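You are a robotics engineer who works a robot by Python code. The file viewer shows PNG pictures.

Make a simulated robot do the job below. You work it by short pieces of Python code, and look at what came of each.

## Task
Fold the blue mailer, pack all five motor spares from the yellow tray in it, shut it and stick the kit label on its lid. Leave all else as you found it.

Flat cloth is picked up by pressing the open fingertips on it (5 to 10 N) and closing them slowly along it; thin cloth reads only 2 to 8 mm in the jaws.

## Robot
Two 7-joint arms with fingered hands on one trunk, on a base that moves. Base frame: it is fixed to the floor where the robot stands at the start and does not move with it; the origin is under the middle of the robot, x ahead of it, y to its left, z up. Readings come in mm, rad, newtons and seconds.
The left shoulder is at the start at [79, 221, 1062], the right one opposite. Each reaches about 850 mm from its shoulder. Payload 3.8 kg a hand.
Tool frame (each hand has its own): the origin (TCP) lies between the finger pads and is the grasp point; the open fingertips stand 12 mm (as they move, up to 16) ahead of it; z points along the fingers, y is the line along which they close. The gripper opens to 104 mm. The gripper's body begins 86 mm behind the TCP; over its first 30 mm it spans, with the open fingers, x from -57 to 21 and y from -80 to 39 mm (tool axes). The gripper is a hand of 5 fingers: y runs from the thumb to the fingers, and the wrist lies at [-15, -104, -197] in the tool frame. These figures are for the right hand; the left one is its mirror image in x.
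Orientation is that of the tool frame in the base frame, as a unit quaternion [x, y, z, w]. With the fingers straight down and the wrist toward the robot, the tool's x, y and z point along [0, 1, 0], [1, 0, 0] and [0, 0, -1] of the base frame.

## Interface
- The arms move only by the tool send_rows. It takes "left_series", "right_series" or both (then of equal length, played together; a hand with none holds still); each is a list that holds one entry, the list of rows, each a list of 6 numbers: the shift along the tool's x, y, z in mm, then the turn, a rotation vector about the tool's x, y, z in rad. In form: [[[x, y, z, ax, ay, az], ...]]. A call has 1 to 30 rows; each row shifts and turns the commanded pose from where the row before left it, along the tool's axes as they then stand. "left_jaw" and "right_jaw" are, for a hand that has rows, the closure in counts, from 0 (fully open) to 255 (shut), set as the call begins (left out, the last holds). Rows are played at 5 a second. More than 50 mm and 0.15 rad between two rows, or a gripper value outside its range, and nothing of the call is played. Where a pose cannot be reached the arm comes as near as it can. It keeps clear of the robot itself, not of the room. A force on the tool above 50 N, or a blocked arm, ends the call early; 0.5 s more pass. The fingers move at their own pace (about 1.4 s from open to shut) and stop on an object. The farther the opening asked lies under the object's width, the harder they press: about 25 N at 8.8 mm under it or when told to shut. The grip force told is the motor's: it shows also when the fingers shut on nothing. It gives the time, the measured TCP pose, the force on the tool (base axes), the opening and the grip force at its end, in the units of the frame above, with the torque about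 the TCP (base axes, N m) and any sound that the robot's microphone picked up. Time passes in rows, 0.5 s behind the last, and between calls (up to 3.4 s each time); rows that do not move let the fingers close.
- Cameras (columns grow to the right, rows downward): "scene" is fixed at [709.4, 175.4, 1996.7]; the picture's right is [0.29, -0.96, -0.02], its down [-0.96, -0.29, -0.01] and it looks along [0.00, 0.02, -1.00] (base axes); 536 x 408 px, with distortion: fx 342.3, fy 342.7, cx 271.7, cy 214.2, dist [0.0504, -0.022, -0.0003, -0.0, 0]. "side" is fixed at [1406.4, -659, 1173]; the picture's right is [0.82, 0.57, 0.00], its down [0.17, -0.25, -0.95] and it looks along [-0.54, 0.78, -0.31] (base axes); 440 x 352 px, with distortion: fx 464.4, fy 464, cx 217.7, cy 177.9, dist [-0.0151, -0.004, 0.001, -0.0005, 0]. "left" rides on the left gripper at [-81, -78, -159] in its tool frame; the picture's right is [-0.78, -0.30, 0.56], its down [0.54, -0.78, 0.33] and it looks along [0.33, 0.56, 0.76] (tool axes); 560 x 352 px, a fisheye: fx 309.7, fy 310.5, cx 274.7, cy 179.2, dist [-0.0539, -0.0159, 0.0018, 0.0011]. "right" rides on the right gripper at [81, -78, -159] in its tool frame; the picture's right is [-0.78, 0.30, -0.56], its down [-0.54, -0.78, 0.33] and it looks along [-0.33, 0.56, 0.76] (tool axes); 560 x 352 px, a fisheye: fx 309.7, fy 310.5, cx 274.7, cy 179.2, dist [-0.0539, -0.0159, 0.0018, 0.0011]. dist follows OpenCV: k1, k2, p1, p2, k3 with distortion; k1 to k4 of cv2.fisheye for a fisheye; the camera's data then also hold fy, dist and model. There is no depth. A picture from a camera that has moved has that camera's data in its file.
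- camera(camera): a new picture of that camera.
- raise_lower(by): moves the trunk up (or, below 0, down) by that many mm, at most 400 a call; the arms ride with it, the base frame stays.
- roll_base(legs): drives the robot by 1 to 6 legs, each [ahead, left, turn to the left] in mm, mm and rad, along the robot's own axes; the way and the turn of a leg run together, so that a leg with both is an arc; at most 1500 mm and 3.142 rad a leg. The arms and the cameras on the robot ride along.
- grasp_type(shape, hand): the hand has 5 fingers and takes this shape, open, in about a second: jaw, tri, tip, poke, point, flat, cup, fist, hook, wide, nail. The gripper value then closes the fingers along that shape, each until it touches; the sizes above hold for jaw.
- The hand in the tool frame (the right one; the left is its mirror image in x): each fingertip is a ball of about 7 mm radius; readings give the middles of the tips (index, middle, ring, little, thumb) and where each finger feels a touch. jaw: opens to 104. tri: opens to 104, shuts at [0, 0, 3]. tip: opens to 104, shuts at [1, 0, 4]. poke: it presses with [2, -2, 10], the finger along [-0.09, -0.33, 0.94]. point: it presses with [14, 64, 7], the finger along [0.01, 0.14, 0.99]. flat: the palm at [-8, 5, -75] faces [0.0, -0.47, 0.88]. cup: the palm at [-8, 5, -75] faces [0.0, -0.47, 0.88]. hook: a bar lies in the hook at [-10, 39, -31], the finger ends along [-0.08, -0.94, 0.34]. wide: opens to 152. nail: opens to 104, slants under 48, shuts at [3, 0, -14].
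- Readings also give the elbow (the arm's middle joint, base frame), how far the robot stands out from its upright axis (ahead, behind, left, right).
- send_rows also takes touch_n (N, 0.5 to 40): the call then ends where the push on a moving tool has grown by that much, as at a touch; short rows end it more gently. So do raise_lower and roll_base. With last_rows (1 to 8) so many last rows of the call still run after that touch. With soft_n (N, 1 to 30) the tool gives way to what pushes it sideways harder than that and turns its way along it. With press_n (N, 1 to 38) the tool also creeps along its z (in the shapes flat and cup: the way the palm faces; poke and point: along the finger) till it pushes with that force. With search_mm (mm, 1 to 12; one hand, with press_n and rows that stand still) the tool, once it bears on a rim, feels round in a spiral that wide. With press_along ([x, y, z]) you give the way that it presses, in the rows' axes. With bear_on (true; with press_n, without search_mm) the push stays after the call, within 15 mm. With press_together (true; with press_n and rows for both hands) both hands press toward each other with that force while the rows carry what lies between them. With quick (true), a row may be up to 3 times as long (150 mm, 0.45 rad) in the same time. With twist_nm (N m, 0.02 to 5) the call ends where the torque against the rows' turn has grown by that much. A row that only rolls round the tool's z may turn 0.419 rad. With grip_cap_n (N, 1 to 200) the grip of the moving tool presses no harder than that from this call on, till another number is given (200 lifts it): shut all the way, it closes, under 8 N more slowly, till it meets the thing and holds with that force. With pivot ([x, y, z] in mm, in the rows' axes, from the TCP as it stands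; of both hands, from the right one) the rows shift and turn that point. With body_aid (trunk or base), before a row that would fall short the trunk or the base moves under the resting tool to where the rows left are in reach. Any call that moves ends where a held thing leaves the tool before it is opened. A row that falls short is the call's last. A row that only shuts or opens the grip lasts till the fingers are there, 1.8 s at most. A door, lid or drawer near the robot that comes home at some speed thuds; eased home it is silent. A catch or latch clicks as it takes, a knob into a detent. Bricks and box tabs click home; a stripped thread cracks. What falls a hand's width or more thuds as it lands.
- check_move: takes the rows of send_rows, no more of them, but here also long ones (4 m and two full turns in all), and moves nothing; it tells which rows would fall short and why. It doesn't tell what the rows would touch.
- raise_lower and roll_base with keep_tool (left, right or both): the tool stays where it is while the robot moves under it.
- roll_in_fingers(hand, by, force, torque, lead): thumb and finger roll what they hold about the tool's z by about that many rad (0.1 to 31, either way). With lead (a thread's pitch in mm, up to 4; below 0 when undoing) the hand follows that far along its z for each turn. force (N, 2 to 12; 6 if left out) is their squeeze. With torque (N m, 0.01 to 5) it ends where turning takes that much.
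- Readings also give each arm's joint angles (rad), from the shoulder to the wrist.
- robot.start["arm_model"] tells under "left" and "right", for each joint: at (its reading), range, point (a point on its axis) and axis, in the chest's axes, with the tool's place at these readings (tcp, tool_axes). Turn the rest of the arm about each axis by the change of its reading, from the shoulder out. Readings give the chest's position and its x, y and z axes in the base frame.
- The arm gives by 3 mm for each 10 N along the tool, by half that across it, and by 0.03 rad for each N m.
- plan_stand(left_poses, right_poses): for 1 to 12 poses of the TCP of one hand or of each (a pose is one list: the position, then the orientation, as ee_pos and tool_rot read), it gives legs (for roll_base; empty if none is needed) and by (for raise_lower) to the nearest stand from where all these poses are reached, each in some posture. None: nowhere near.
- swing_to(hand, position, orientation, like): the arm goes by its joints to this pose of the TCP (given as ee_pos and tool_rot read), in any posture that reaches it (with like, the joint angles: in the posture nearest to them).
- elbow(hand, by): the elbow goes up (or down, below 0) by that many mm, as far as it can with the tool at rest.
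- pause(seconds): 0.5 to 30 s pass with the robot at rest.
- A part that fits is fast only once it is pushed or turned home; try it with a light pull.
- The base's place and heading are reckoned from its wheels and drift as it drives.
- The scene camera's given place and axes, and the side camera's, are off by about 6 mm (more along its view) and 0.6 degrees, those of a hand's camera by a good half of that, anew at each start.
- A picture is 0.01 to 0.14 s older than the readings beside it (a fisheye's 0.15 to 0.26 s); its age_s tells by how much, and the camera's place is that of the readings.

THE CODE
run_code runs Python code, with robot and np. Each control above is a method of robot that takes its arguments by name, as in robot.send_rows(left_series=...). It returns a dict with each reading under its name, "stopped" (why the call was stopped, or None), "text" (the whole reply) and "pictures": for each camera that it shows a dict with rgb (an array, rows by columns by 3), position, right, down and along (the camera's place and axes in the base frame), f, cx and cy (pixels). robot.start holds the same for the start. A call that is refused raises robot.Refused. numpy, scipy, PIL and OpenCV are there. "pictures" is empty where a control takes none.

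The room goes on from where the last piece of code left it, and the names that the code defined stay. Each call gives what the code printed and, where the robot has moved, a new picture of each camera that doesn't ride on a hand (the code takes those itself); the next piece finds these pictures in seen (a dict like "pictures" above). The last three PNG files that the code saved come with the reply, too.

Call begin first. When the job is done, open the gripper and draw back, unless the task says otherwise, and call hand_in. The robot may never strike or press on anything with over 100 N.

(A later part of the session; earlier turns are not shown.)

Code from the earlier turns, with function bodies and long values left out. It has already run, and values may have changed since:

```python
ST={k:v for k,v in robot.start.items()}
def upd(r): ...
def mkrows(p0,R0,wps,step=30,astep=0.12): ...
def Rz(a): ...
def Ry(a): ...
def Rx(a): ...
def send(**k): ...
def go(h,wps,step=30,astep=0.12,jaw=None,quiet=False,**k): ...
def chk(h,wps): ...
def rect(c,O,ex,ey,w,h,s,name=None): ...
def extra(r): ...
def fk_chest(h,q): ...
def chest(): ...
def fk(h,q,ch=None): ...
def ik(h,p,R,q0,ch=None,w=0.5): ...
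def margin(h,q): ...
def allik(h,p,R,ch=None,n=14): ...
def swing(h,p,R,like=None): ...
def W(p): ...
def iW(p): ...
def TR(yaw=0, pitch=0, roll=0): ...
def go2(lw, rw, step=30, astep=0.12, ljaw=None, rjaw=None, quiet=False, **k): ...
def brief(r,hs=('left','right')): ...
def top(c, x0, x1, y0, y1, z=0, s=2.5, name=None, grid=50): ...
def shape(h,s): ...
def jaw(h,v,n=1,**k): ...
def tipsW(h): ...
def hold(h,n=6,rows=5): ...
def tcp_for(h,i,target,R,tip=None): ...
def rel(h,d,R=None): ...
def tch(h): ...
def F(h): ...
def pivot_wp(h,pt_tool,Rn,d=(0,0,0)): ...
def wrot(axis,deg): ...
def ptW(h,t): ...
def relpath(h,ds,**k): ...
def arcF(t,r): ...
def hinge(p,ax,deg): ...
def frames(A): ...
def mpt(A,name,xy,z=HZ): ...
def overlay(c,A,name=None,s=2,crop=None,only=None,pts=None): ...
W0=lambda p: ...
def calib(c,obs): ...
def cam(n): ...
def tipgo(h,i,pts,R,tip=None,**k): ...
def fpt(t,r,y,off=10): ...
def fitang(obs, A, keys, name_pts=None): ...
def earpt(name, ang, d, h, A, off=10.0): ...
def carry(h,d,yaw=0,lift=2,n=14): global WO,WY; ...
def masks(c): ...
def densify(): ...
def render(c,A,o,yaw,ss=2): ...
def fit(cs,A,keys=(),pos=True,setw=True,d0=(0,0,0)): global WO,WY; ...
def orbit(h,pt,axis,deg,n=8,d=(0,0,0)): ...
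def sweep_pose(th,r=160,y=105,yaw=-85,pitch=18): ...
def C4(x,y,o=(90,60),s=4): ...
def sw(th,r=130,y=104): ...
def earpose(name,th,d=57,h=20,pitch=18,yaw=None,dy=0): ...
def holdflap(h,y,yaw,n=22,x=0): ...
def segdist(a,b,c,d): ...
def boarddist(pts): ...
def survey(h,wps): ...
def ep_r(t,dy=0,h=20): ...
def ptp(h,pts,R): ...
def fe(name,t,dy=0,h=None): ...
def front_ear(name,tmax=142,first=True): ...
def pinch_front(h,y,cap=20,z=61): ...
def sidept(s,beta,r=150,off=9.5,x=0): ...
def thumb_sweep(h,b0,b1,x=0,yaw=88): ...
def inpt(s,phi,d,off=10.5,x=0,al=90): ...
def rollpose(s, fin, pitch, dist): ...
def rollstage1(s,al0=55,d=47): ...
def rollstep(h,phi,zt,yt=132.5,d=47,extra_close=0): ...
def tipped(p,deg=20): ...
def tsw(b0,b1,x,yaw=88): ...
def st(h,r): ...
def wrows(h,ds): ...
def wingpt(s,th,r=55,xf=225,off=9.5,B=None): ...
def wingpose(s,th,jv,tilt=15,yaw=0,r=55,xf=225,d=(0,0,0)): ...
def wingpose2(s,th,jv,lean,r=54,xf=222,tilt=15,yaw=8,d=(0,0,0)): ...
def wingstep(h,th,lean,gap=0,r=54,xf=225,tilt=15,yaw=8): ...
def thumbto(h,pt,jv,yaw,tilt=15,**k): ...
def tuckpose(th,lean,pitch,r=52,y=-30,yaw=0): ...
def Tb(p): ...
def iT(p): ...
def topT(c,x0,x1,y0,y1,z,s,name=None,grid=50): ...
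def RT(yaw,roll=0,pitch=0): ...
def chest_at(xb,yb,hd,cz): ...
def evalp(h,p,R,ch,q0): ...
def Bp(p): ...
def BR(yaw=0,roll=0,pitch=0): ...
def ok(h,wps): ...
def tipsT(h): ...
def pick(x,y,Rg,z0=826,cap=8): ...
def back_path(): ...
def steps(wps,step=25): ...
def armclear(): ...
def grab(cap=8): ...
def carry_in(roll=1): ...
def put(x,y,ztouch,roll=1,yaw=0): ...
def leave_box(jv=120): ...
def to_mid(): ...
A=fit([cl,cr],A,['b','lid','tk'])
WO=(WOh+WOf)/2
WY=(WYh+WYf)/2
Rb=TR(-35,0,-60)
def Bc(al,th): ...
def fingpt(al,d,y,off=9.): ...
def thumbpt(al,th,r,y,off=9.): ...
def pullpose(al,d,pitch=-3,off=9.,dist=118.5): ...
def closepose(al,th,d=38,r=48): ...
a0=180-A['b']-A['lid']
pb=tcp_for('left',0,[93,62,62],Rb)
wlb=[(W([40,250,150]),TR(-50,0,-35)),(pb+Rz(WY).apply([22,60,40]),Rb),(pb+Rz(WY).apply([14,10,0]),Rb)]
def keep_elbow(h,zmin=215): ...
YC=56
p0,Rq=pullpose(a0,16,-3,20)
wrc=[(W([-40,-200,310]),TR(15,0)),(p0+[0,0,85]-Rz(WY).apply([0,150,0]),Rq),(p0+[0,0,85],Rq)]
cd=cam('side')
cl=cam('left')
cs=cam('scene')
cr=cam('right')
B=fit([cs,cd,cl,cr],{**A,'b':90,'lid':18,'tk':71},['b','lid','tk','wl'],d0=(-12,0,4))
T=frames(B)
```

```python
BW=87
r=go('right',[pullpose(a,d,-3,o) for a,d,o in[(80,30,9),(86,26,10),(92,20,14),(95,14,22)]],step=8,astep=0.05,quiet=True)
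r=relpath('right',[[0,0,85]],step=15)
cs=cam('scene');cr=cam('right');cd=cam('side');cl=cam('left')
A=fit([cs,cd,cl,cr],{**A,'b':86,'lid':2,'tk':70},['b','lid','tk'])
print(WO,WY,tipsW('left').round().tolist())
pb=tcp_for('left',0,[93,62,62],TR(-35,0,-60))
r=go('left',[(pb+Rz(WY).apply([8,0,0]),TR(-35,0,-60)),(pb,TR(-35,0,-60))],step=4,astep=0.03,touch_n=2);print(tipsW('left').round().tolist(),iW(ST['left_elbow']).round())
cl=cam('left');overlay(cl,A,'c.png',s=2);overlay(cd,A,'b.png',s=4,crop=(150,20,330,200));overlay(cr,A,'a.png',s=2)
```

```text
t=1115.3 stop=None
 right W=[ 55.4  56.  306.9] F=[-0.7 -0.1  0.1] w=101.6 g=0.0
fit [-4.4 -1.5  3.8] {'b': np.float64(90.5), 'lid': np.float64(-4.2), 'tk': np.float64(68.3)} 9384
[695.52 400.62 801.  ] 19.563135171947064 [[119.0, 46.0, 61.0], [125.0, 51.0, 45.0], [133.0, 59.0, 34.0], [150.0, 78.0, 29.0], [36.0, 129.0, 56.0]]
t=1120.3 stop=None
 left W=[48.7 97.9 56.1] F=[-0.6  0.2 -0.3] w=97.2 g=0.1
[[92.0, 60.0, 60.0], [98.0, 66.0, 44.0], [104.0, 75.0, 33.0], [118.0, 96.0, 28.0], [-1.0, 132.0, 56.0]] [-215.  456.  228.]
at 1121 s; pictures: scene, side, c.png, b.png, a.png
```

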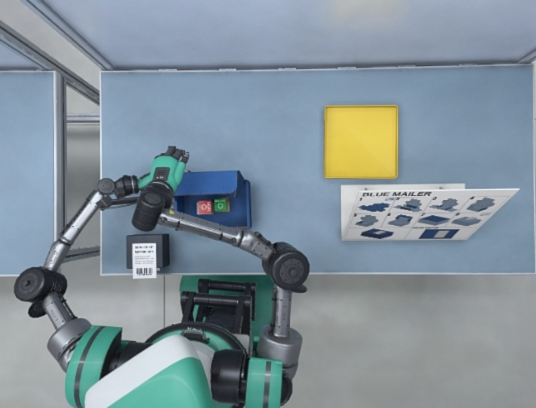

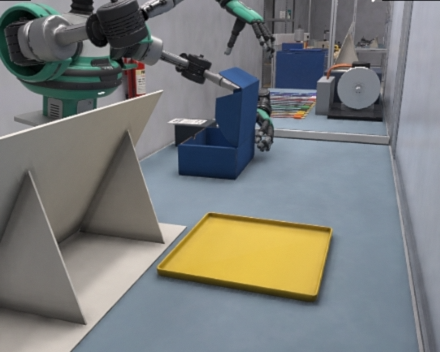

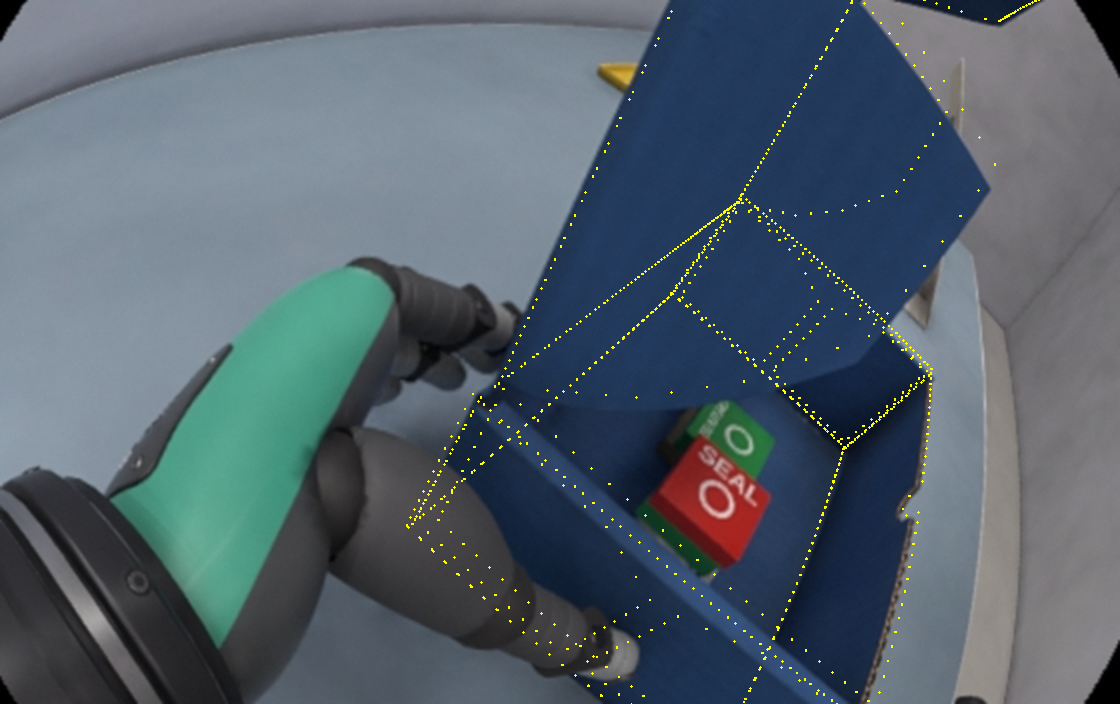

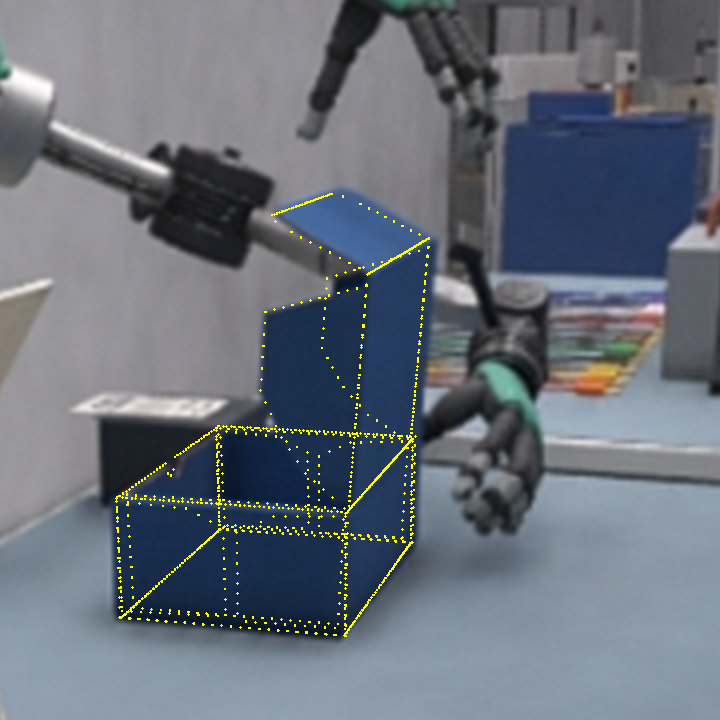

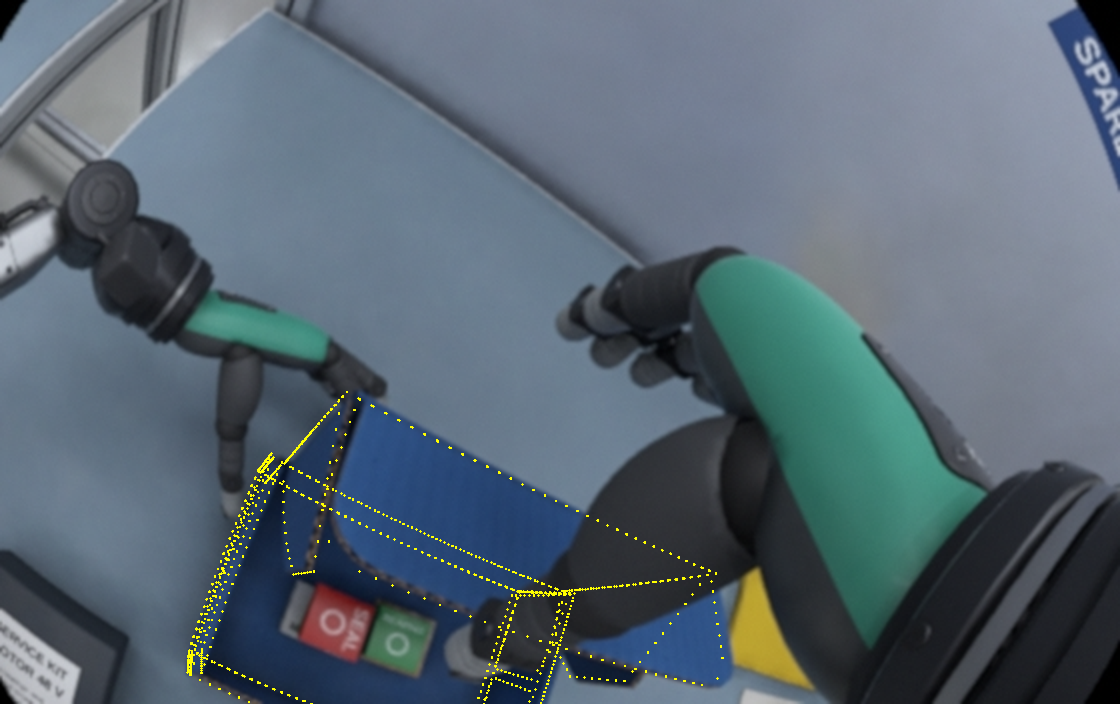

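```python
def thumbpose(al,th,jv=40,pitch=-3,r=48,off=9.):
    R=TR(0,pitch);dist=118.5-0.407*jv;return W(thumbpt(al,th,r,YC,off))-R.apply([0,-dist/2,2.3]),R
a0=180-A['b']-A['lid']
seq=[thumbpose(a0,68,off=30),thumbpose(a0,68,off=12)]+[thumbpose(a,t) for a,t in[(90,69),(85,70),(80,70),(75,72),(70,75),(67,80),(65,86),(64,93)]]
rest=[closepose(a,t,30)[:2] for a,t in[(55,102),(35,109),(25,109)]]
print(ok('right',seq+rest))
r=go('right',seq[:2],step=10,astep=0.06,jaw=40,touch_n=2)
r=go('right',seq[2:],step=6,astep=0.05)
print(tipsW('right').round().tolist(),F('left'),tch('left'))
cs=cam('scene');cr=cam('right');cd=cam('side');cl=cam('left')
B=Bc(64,93)
overlay(cl,B,'c.png',s=2);overlay(cd,B,'b.png',s=4,crop=(150,20,330,200));overlay(cr,B,'a.png',s=2)
```

```text
True
t=1126.1 stop=None
 right W=[101.4  55.1 263.1] F=[-0.3 -0.1 -0.1] w=88.1 g=0.0
t=1131.1 stop=None
 right W=[ 21.   55.1 203.8] F=[ 0.  -0.2  3.8] w=87.7 g=0.1
   | right_touch: [-, -, -, -, [-0.6, -50.5, 7.9]]
[[72.0, 61.0, 197.0], [71.0, 45.0, 197.0], [73.0, 26.0, 201.0], [72.0, 12.0, 215.0], [-32.0, 55.0, 204.0]] [0.5 0.5 0.5] []
at 1132 s; pictures: scene, side, c.png, b.png, a.png
```

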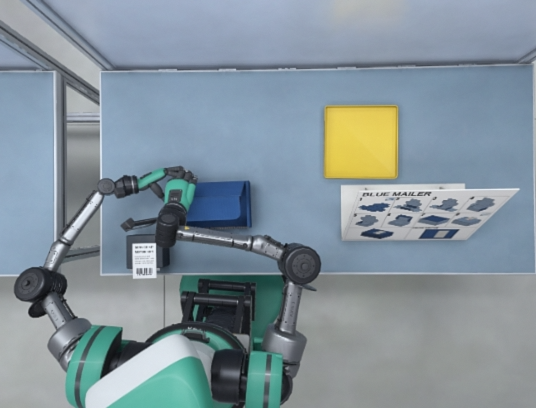

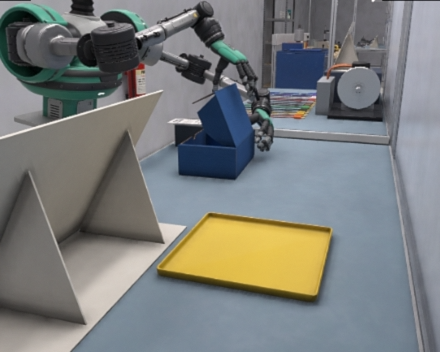

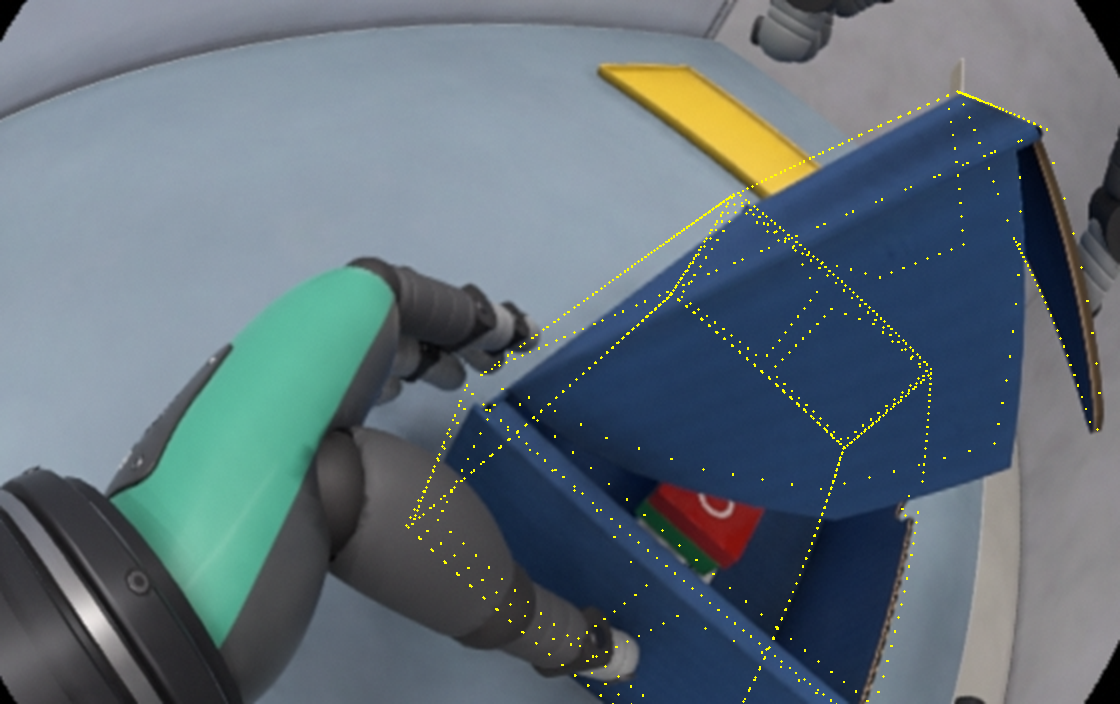

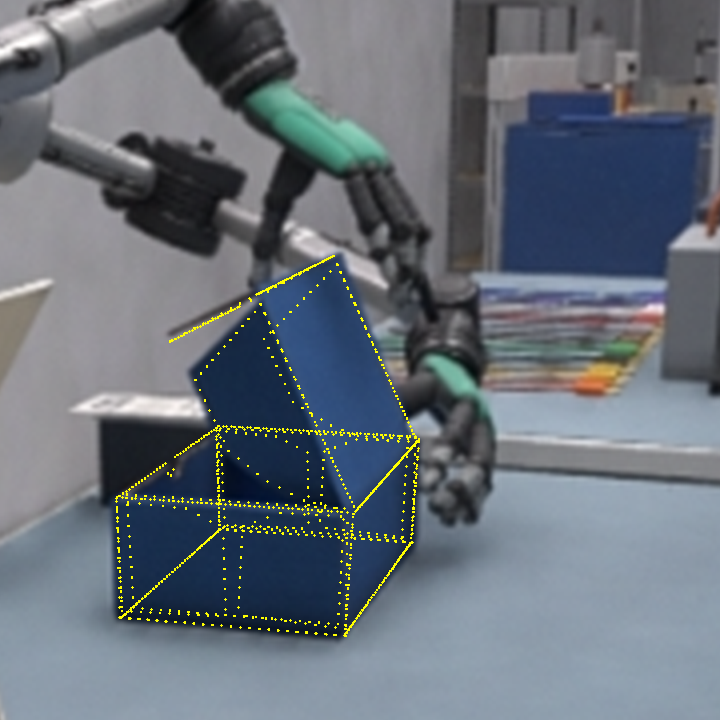

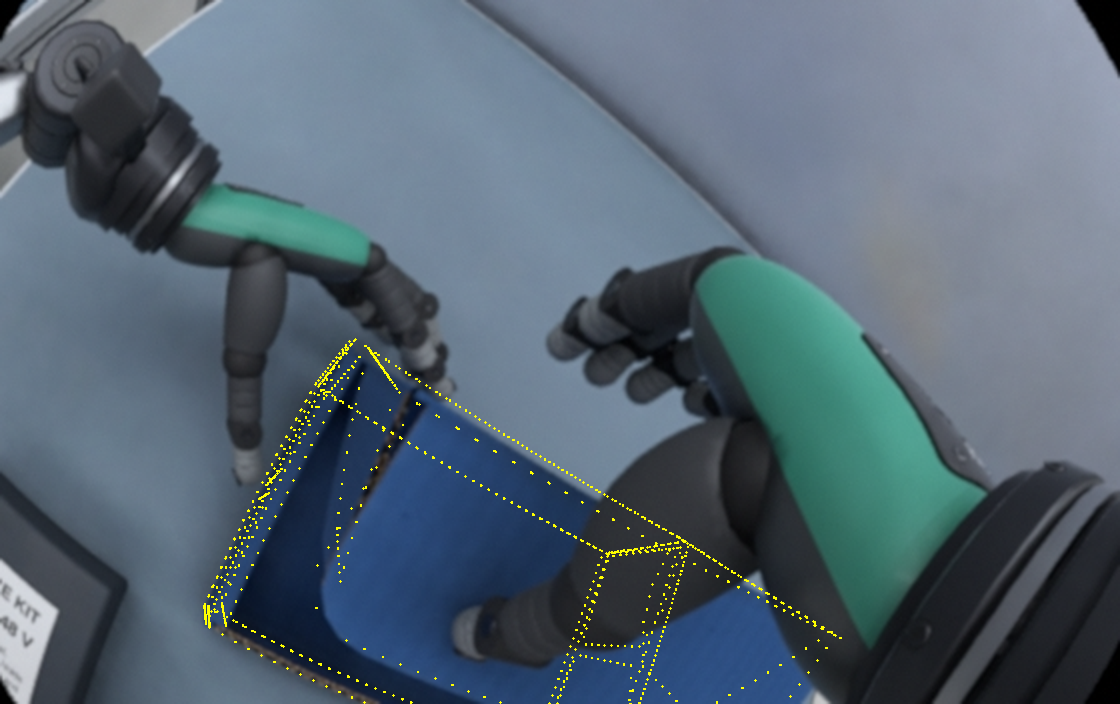

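```python
BW=89
def closepose(al,th,d=28,r=48,gap=0):
    f=fingpt(al,d,YC,9+gap);t=thumbpt(al,th,r,YC);v=f-t;dist=np.hypot(v[0],v[2]);pit=np.degrees(np.arctan2(v[2],v[0]))+1
    R=TR(0,pit);return W(f)-R.apply([0,dist/2,3.6]),R,(118.5-dist)/0.407,pit
def closestep(al,th,d=28,gap=0,r=48):
    p,R,jv,pit=closepose(al,th,d,r,gap)
    rr=go('right',[(p,R)],step=4,astep=0.03,jaw=round(jv),quiet=True)
    print(al,th,round(jv),round(pit),tipsW('right')[[0,4]].round().tolist(),F('right'),ST['right_grasp_force'],tch('right'),'L',F('left'),len(tch('left')),rr['stopped'],[l for l in extra(rr) if 'heard' in l or 'reach' in l])
    return rr
for al,th,d,gap in[(64,93,20,26),(64,94,24,13),(63,96,28,3),(58,99,29,1),(52,102,30,0),(45,105,31,0)]:
    r=closestep(al,th,d,gap)
cs=cam('scene');cr=cam('right');cd=cam('side');cl=cam('left')
B=Bc(45,105)
overlay(cl,B,'c.png',s=2);overlay(cd,B,'b.png',s=4,crop=(150,20,330,200));overlay(cr,B,'a.png',s=2)
```

```text
64 93 76 9 [[50.0, 63.0, 215.0], [-39.0, 56.0, 202.0]] [ 0.5 -0.2  2.2] 0.0 ['right_touch: [-, -, -, -, [-0.3, -44.6, 8.1]]'] L [-0.7  0.1  0.4] 0 None []
64 94 103 4 [[43.0, 61.0, 205.0], [-36.0, 56.0, 201.0]] [-0.9 -0.1  2.8] 0.0 ['right_touch: [-, -, -, -, [-0.3, -37.2, 9.0]]'] L [-0.3  0.7 -0.7] 0 None []
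63 96 123 0 [[32.0, 62.0, 199.0], [-37.0, 56.0, 199.0]] [-0.5  0.1  2.2] 0.0 ['right_touch: [-, -, -, -, [-0.3, -32.5, 7.6]]'] L [-0.3  0.   0.1] 0 None []
58 99 129 6 [[24.0, 61.0, 192.0], [-45.0, 55.0, 186.0]] [-0.3  0.2  4.1] 0.1 ['right_touch: [[6.0, 26.3, 7.6], -, -, -, [1.2, -30.7, 8.8]]'] L [-0.2  0.6  0.2] 0 None []
52 102 132 13 [[10.0, 64.0, 183.0], [-54.0, 58.0, 169.0]] [ 0.2 -0.6  2.3] 0.0 ['right_touch: [[5.8, 26.9, 5.4], [-11.2, 27.2, 6.2], -, -, [-0.4, -28.9, 7.8]]'] L [ 0.5 -0.4 -0.4] 0 None []
45 105 134 21 [[-2.0, 60.0, 174.0], [-60.0, 57.0, 152.0]] [-0.1  1.1  2.7] 0.1 ['right_touch: [[7.7, 25.9, 6.1], [-10.3, 26.0, 6.6], -, -, [1.2, -27.6, 8.4]]'] L [ 0.8 -0.4  0.4] 0 None []
at 1144 s; pictures: scene, side, c.png, b.png, a.png
```

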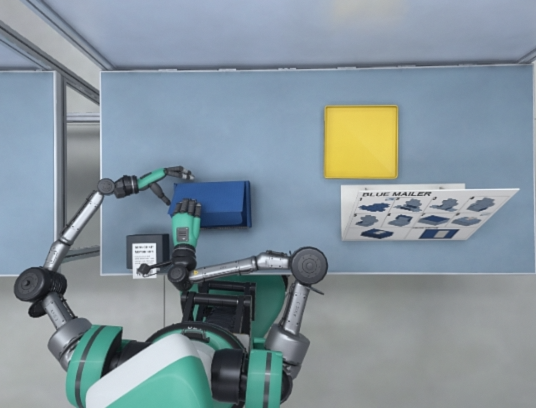

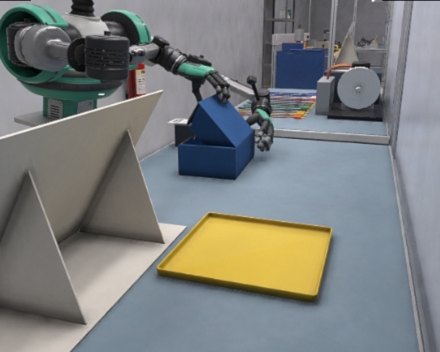

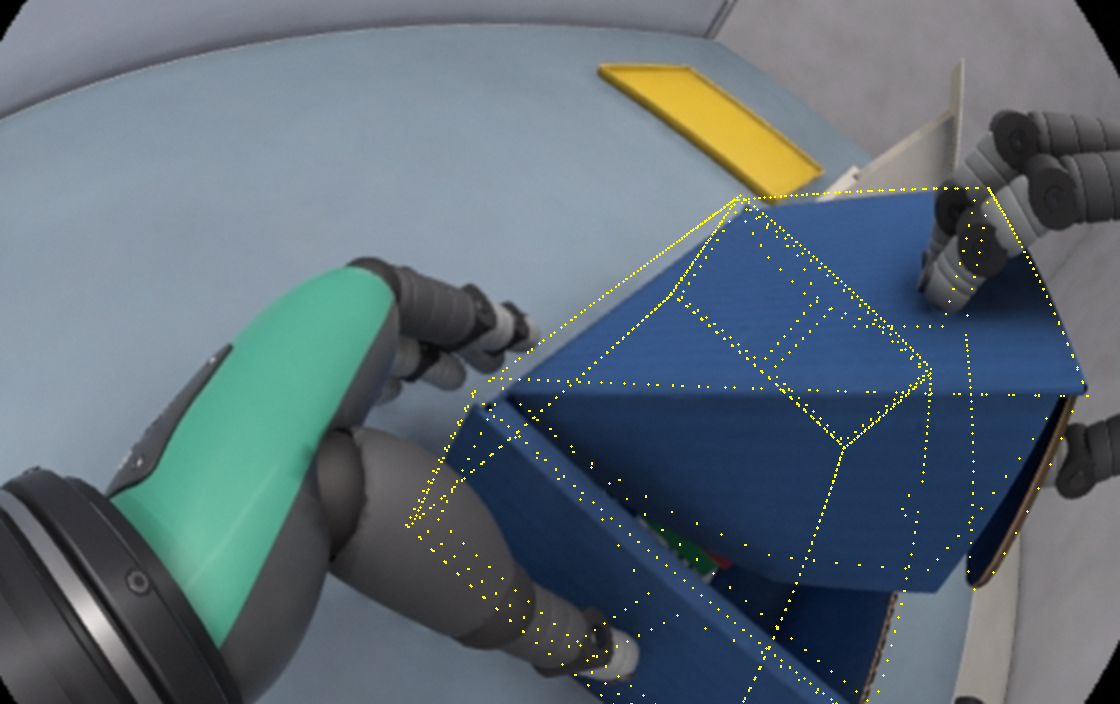

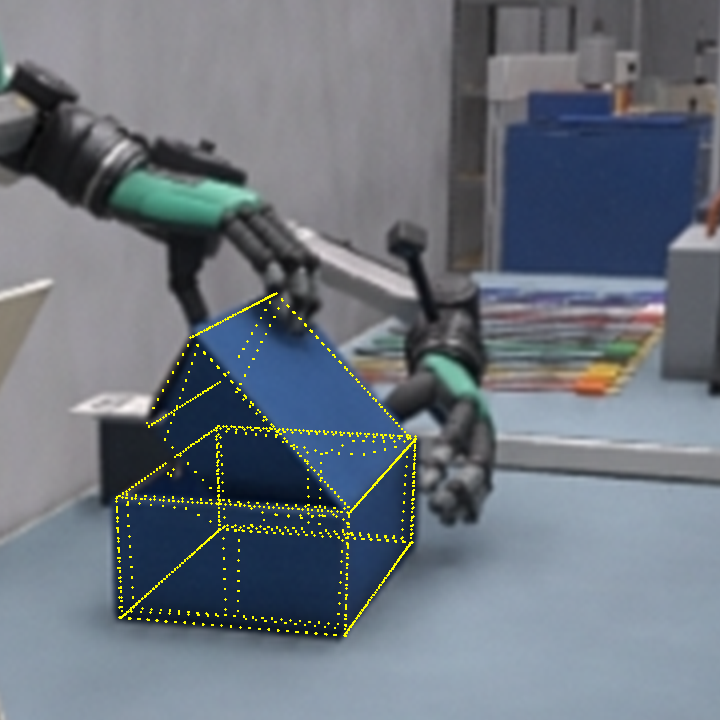

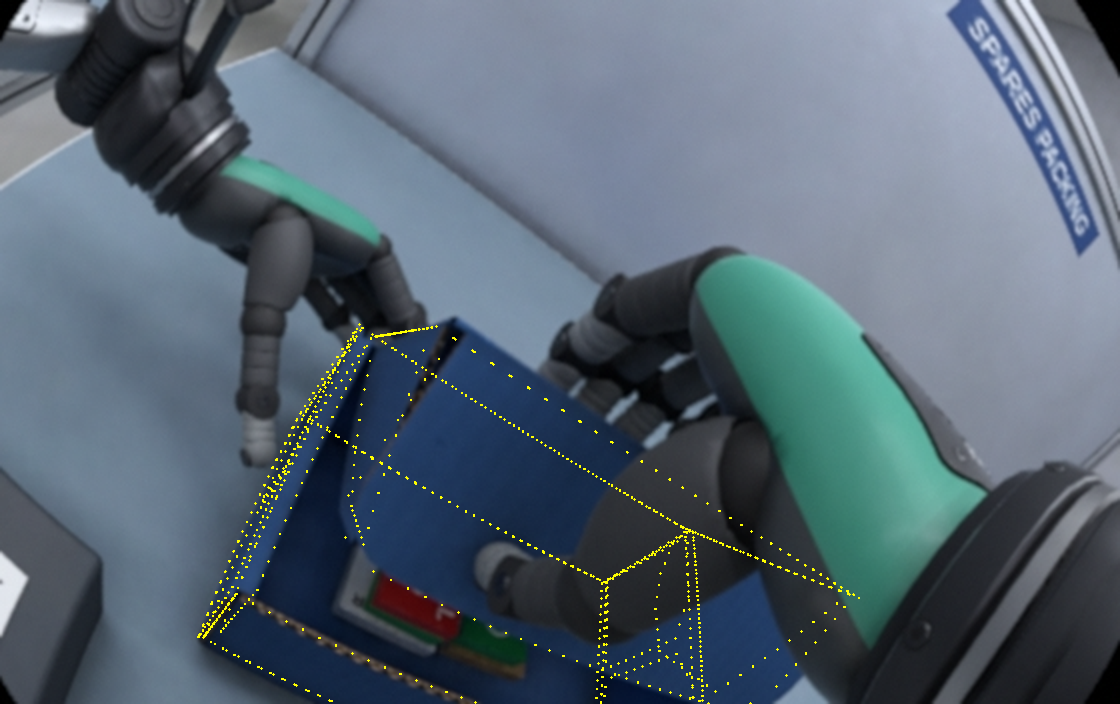

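```python
for al,th,d,gap in[(40,108,31,0),(35,110,31,0),(31,110.5,31,0)]:
    r=closestep(al,th,d,gap)
cs=cam('scene');cr=cam('right');cd=cam('side');cl=cam('left')
B=Bc(31,110.5);print(mpt(B,'tk',(381,0)).round(1))
overlay(cl,None,'c.png',s=2);overlay(cd,None,'b.png',s=7,crop=(160,90,290,190));overlay(cr,B,'a.png',s=2,only=['tk','f'])
```

```text
40 108 138 28 [[-8.0, 61.0, 166.0], [-64.0, 56.0, 138.0]] [-1.9 -1.4  2.9] 0.0 ['right_touch: [[6.0, 25.7, 7.1], [-11.0, 24.7, 6.2], -, -, [-0.6, -27.7, 7.1]]'] L [0.4 0.1 0.2] 0 None []
35 110 140 34 [[-15.0, 63.0, 157.0], [-67.0, 57.0, 124.0]] [-1.7 -0.6  2.5] 0.1 ['right_touch: [[5.5, 25.1, 5.6], [-11.3, 25.1, 5.9], -, -, [0.1, -27.0, 8.7]]'] L [ 0.5 -0.5 -0.9] 0 None []
31 110.5 140 38 [[-17.0, 63.0, 153.0], [-68.0, 56.0, 116.0]] [-1.5  0.5  1.9] 0.1 ['right_touch: [[6.3, 24.7, 6.4], [-10.9, 24.8, 6.3], -, -, [0.1, -27.0, 7.4]]'] L [ 0.2  0.5 -0.3] 0 None []
[-64.6   0.   88. ]
at 1151 s; pictures: scene, side, c.png, b.png, a.png
```

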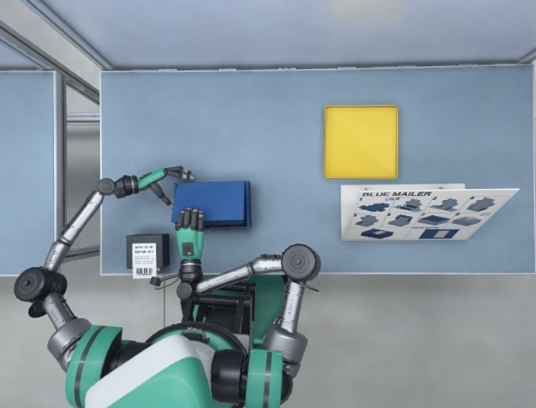

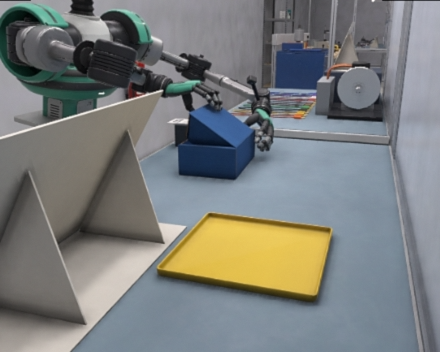

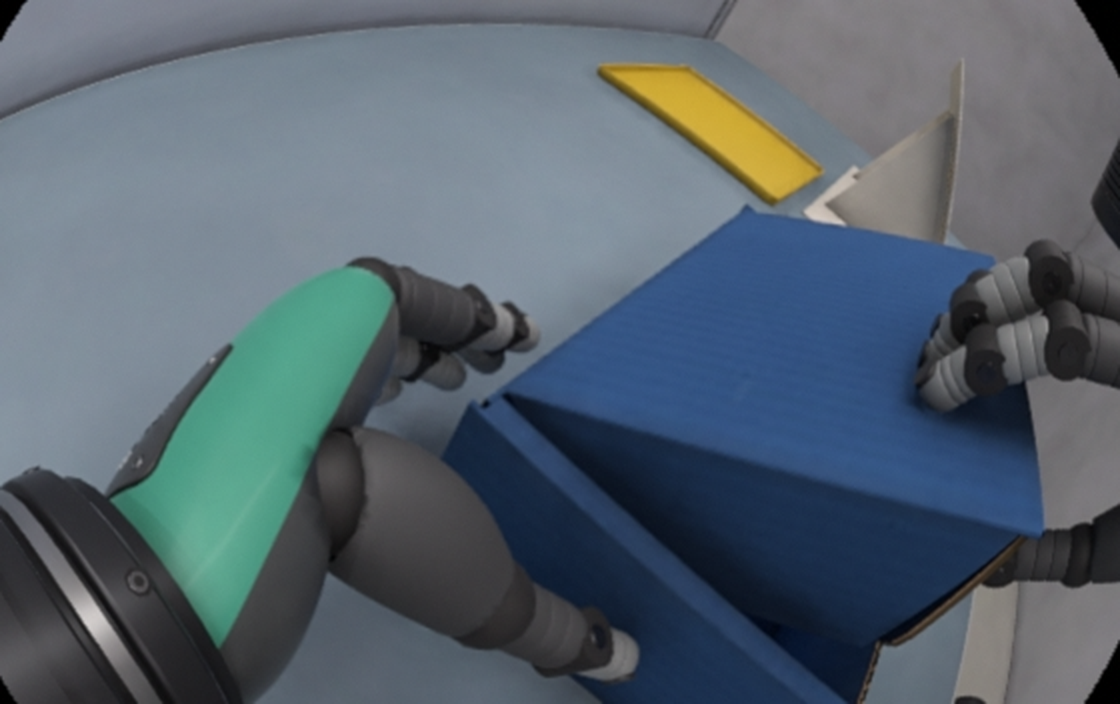

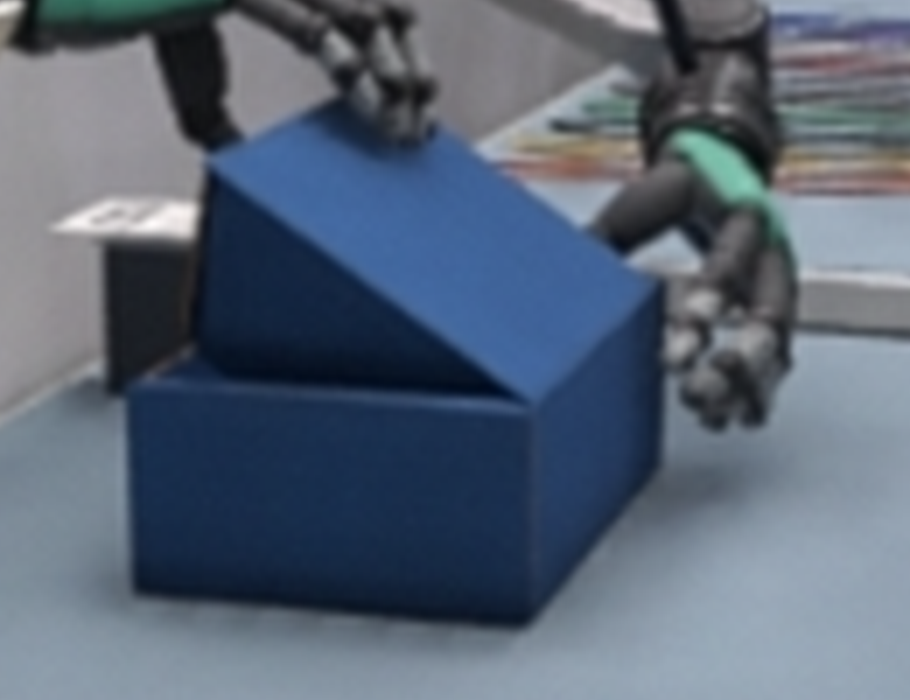

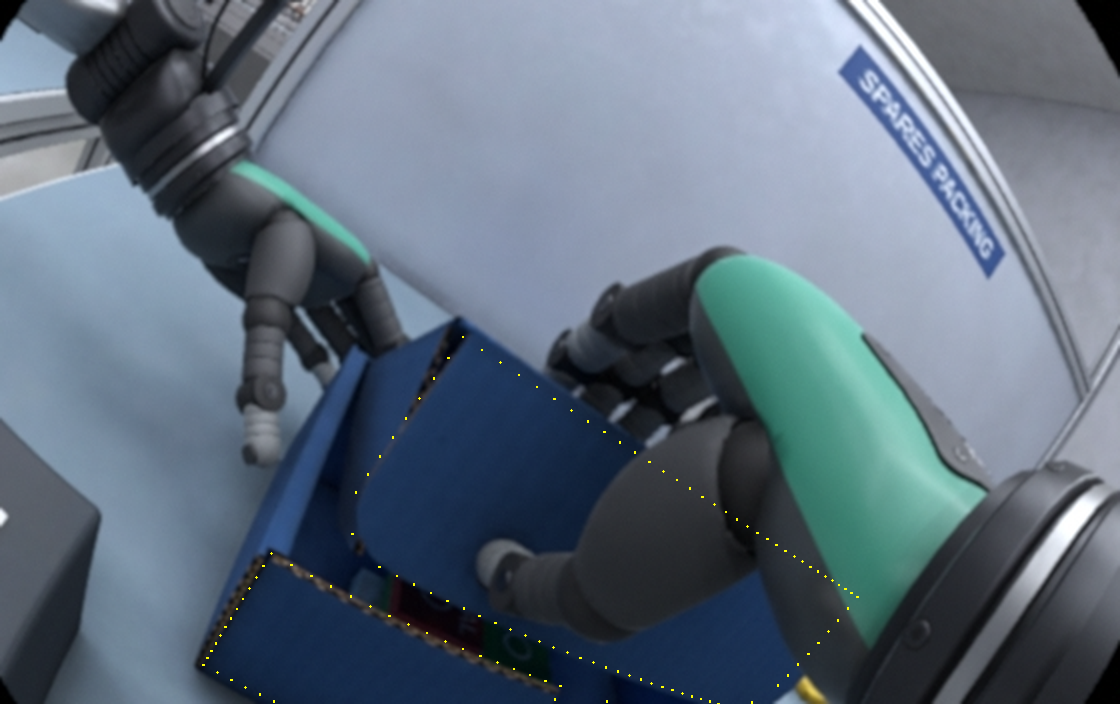

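```python
for al,th,d,gap in[(27.5,110,31,0),(24,108.5,31,0)]:
    r=closestep(al,th,d,gap)
cr=cam('right');cd=cam('side');cl=cam('left')
B=Bc(24,108.5);print(mpt(B,'tk',(381,0)).round(1))
overlay(cl,None,'c.png',s=2);overlay(cd,None,'b.png',s=7,crop=(160,90,290,190));overlay(cr,B,'a.png',s=2,only=['tk','f'])
```

```text
27.5 110 140 42 [[-24.0, 62.0, 144.0], [-73.0, 55.0, 103.0]] [-1.3  0.2  0.6] 0.1 ['right_touch: [[6.2, 25.0, 5.8], [-10.8, 24.5, 6.6], -, -, [-0.2, -26.9, 8.4]]'] L [0.3 0.1 0.5] 0 None []
24 108.5 138 44 [[-26.0, 63.0, 139.0], [-72.0, 56.0, 96.0]] [-2.1 -1.2  2.2] 0.0 ['right_touch: [[6.2, 25.5, 5.9], [-10.5, 25.4, 6.0], -, -, [-0.7, -27.2, 8.4]]'] L [-0.8 -0.   0.1] 0 None []
[-66.7   0.   70.8]
at 1156 s; pictures: scene, side, c.png, b.png, a.png
```

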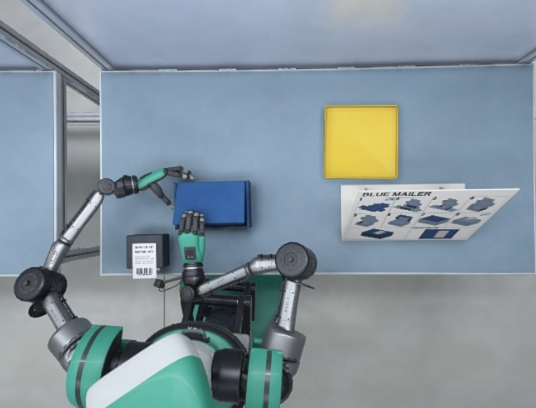

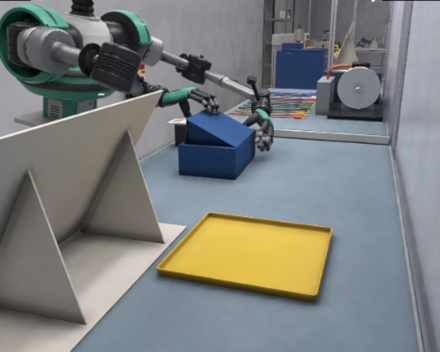

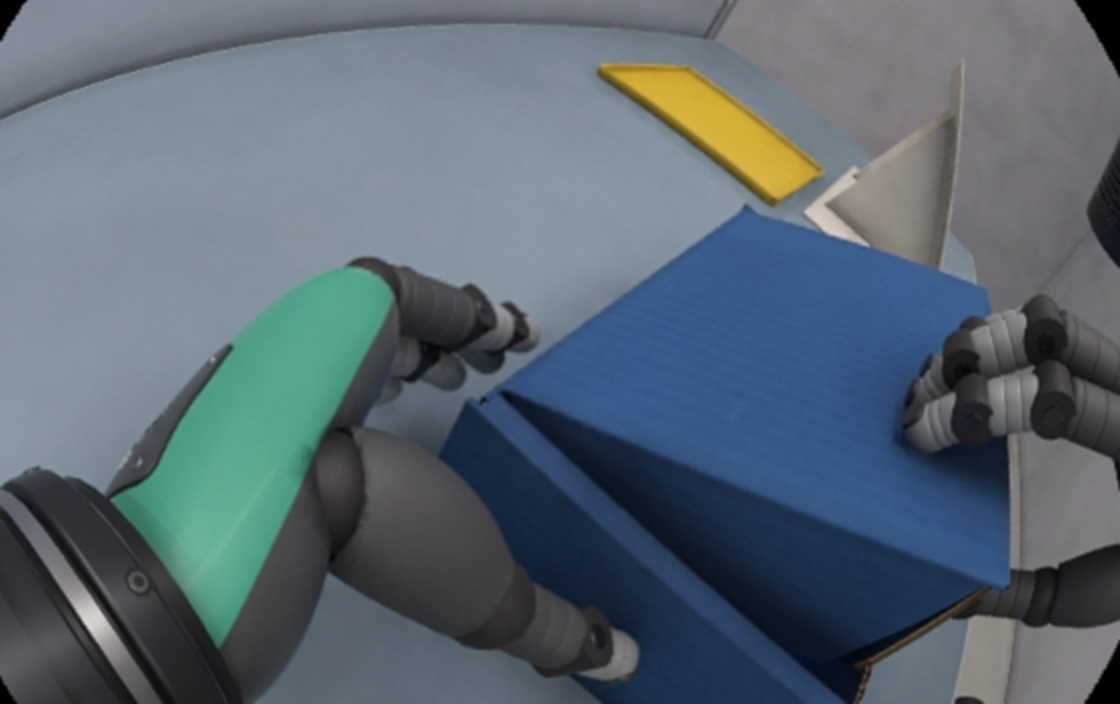

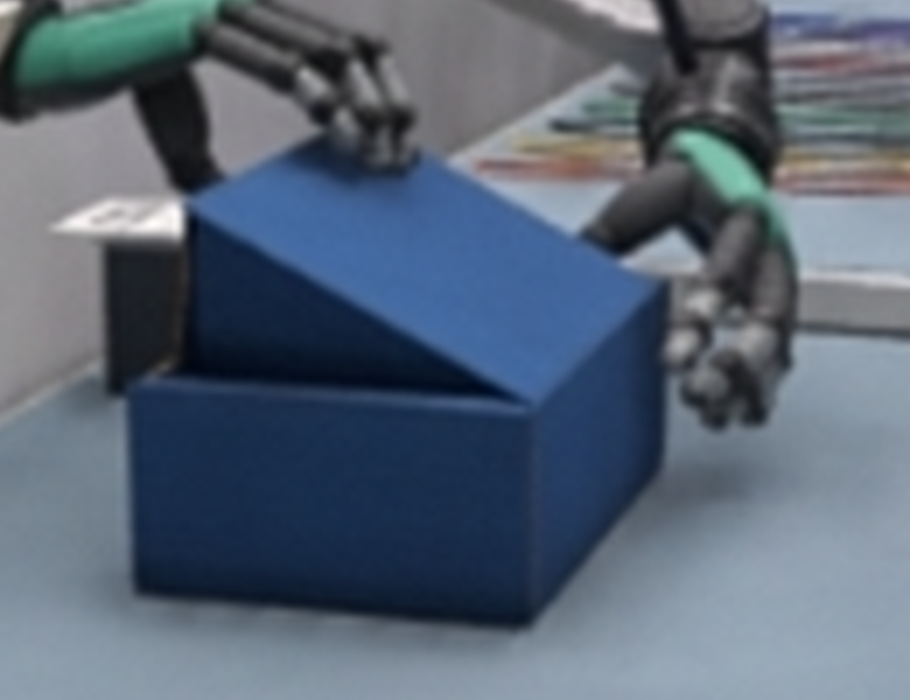

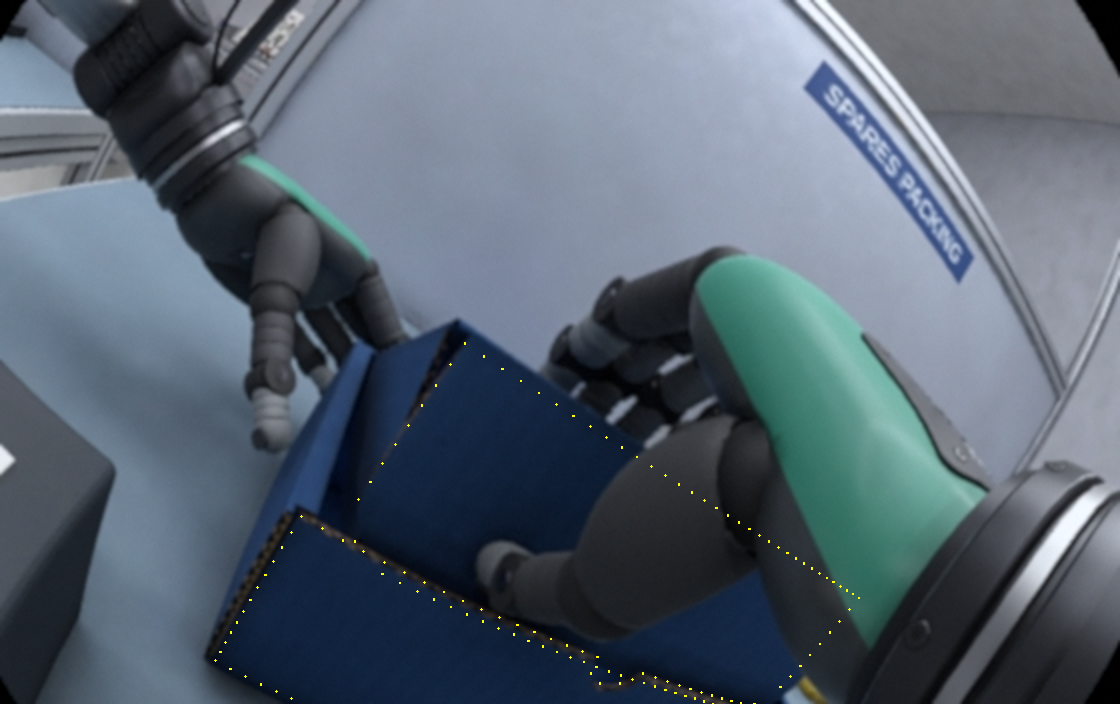

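```python
def fingstep(al,pit,jv,d=31,off=9.,**k):
    R=TR(0,pit);dist=118.5-0.407*jv
    rr=go('right',[(W(fingpt(al,d,YC,off))-R.apply([0,dist/2,3.6]),R)],step=4,astep=0.05,jaw=jv,quiet=True,**k)
    print(al,pit,jv,tipsW('right')[[0,1,4]].round().tolist(),F('right'),tch('right'),'L',len(tch('left')),rr['stopped'],[l for l in extra(rr) if 'heard' in l or 'reach' in l]);return rr
for al,pit,jv in[(23,34,136),(22,22,130),(20,12,110),(16,8,90),(10,6,70)]: r=fingstep(al,pit,jv)
cr=cam('right');cd=cam('side');cl=cam('left')
overlay(cl,None,'c.png',s=2);overlay(cd,None,'b.png',s=7,crop=(160,90,290,190));overlay(cr,None,'a.png',s=2)
```

```text
23 34 136 [[-28.0, 63.0, 139.0], [-28.0, 47.0, 139.0], [-82.0, 57.0, 104.0]] [0.8 0.  1.3] ['right_touch: [[5.8, 27.2, 7.1], [-10.4, 26.6, 6.6], -, -, -]'] L 0 None []
22 22 130 [[-31.0, 61.0, 136.0], [-31.0, 44.0, 137.0], [-92.0, 55.0, 113.0]] [ 0.4 -0.3  1.1] ['right_touch: [[5.9, 27.9, 8.0], [-10.6, 29.6, 10.2], -, -, -]'] L 0 None []
20 12 110 [[-31.0, 62.0, 134.0], [-32.0, 44.0, 133.0], [-105.0, 56.0, 119.0]] [0.3 0.9 2. ] ['right_touch: [-, [-9.7, 35.2, 12.1], -, -, -]'] L 0 None []
16 8 90 [[-33.0, 61.0, 123.0], [-32.0, 44.0, 123.0], [-117.0, 56.0, 112.0]] [ 0.9 -0.   1.8] ['right_touch: [[5.6, 39.9, 10.2], [-9.0, 43.3, 12.9], -, -, -]'] L 0 None []
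10 6 70 [[-37.0, 62.0, 111.0], [-35.0, 44.0, 113.0], [-127.0, 56.0, 103.0]] [1.2 0.5 1.9] ['right_touch: [-, [-9.4, 46.6, 12.2], -, -, -]'] L 0 None []
at 1166 s; pictures: scene, side, c.png, b.png, a.png
```

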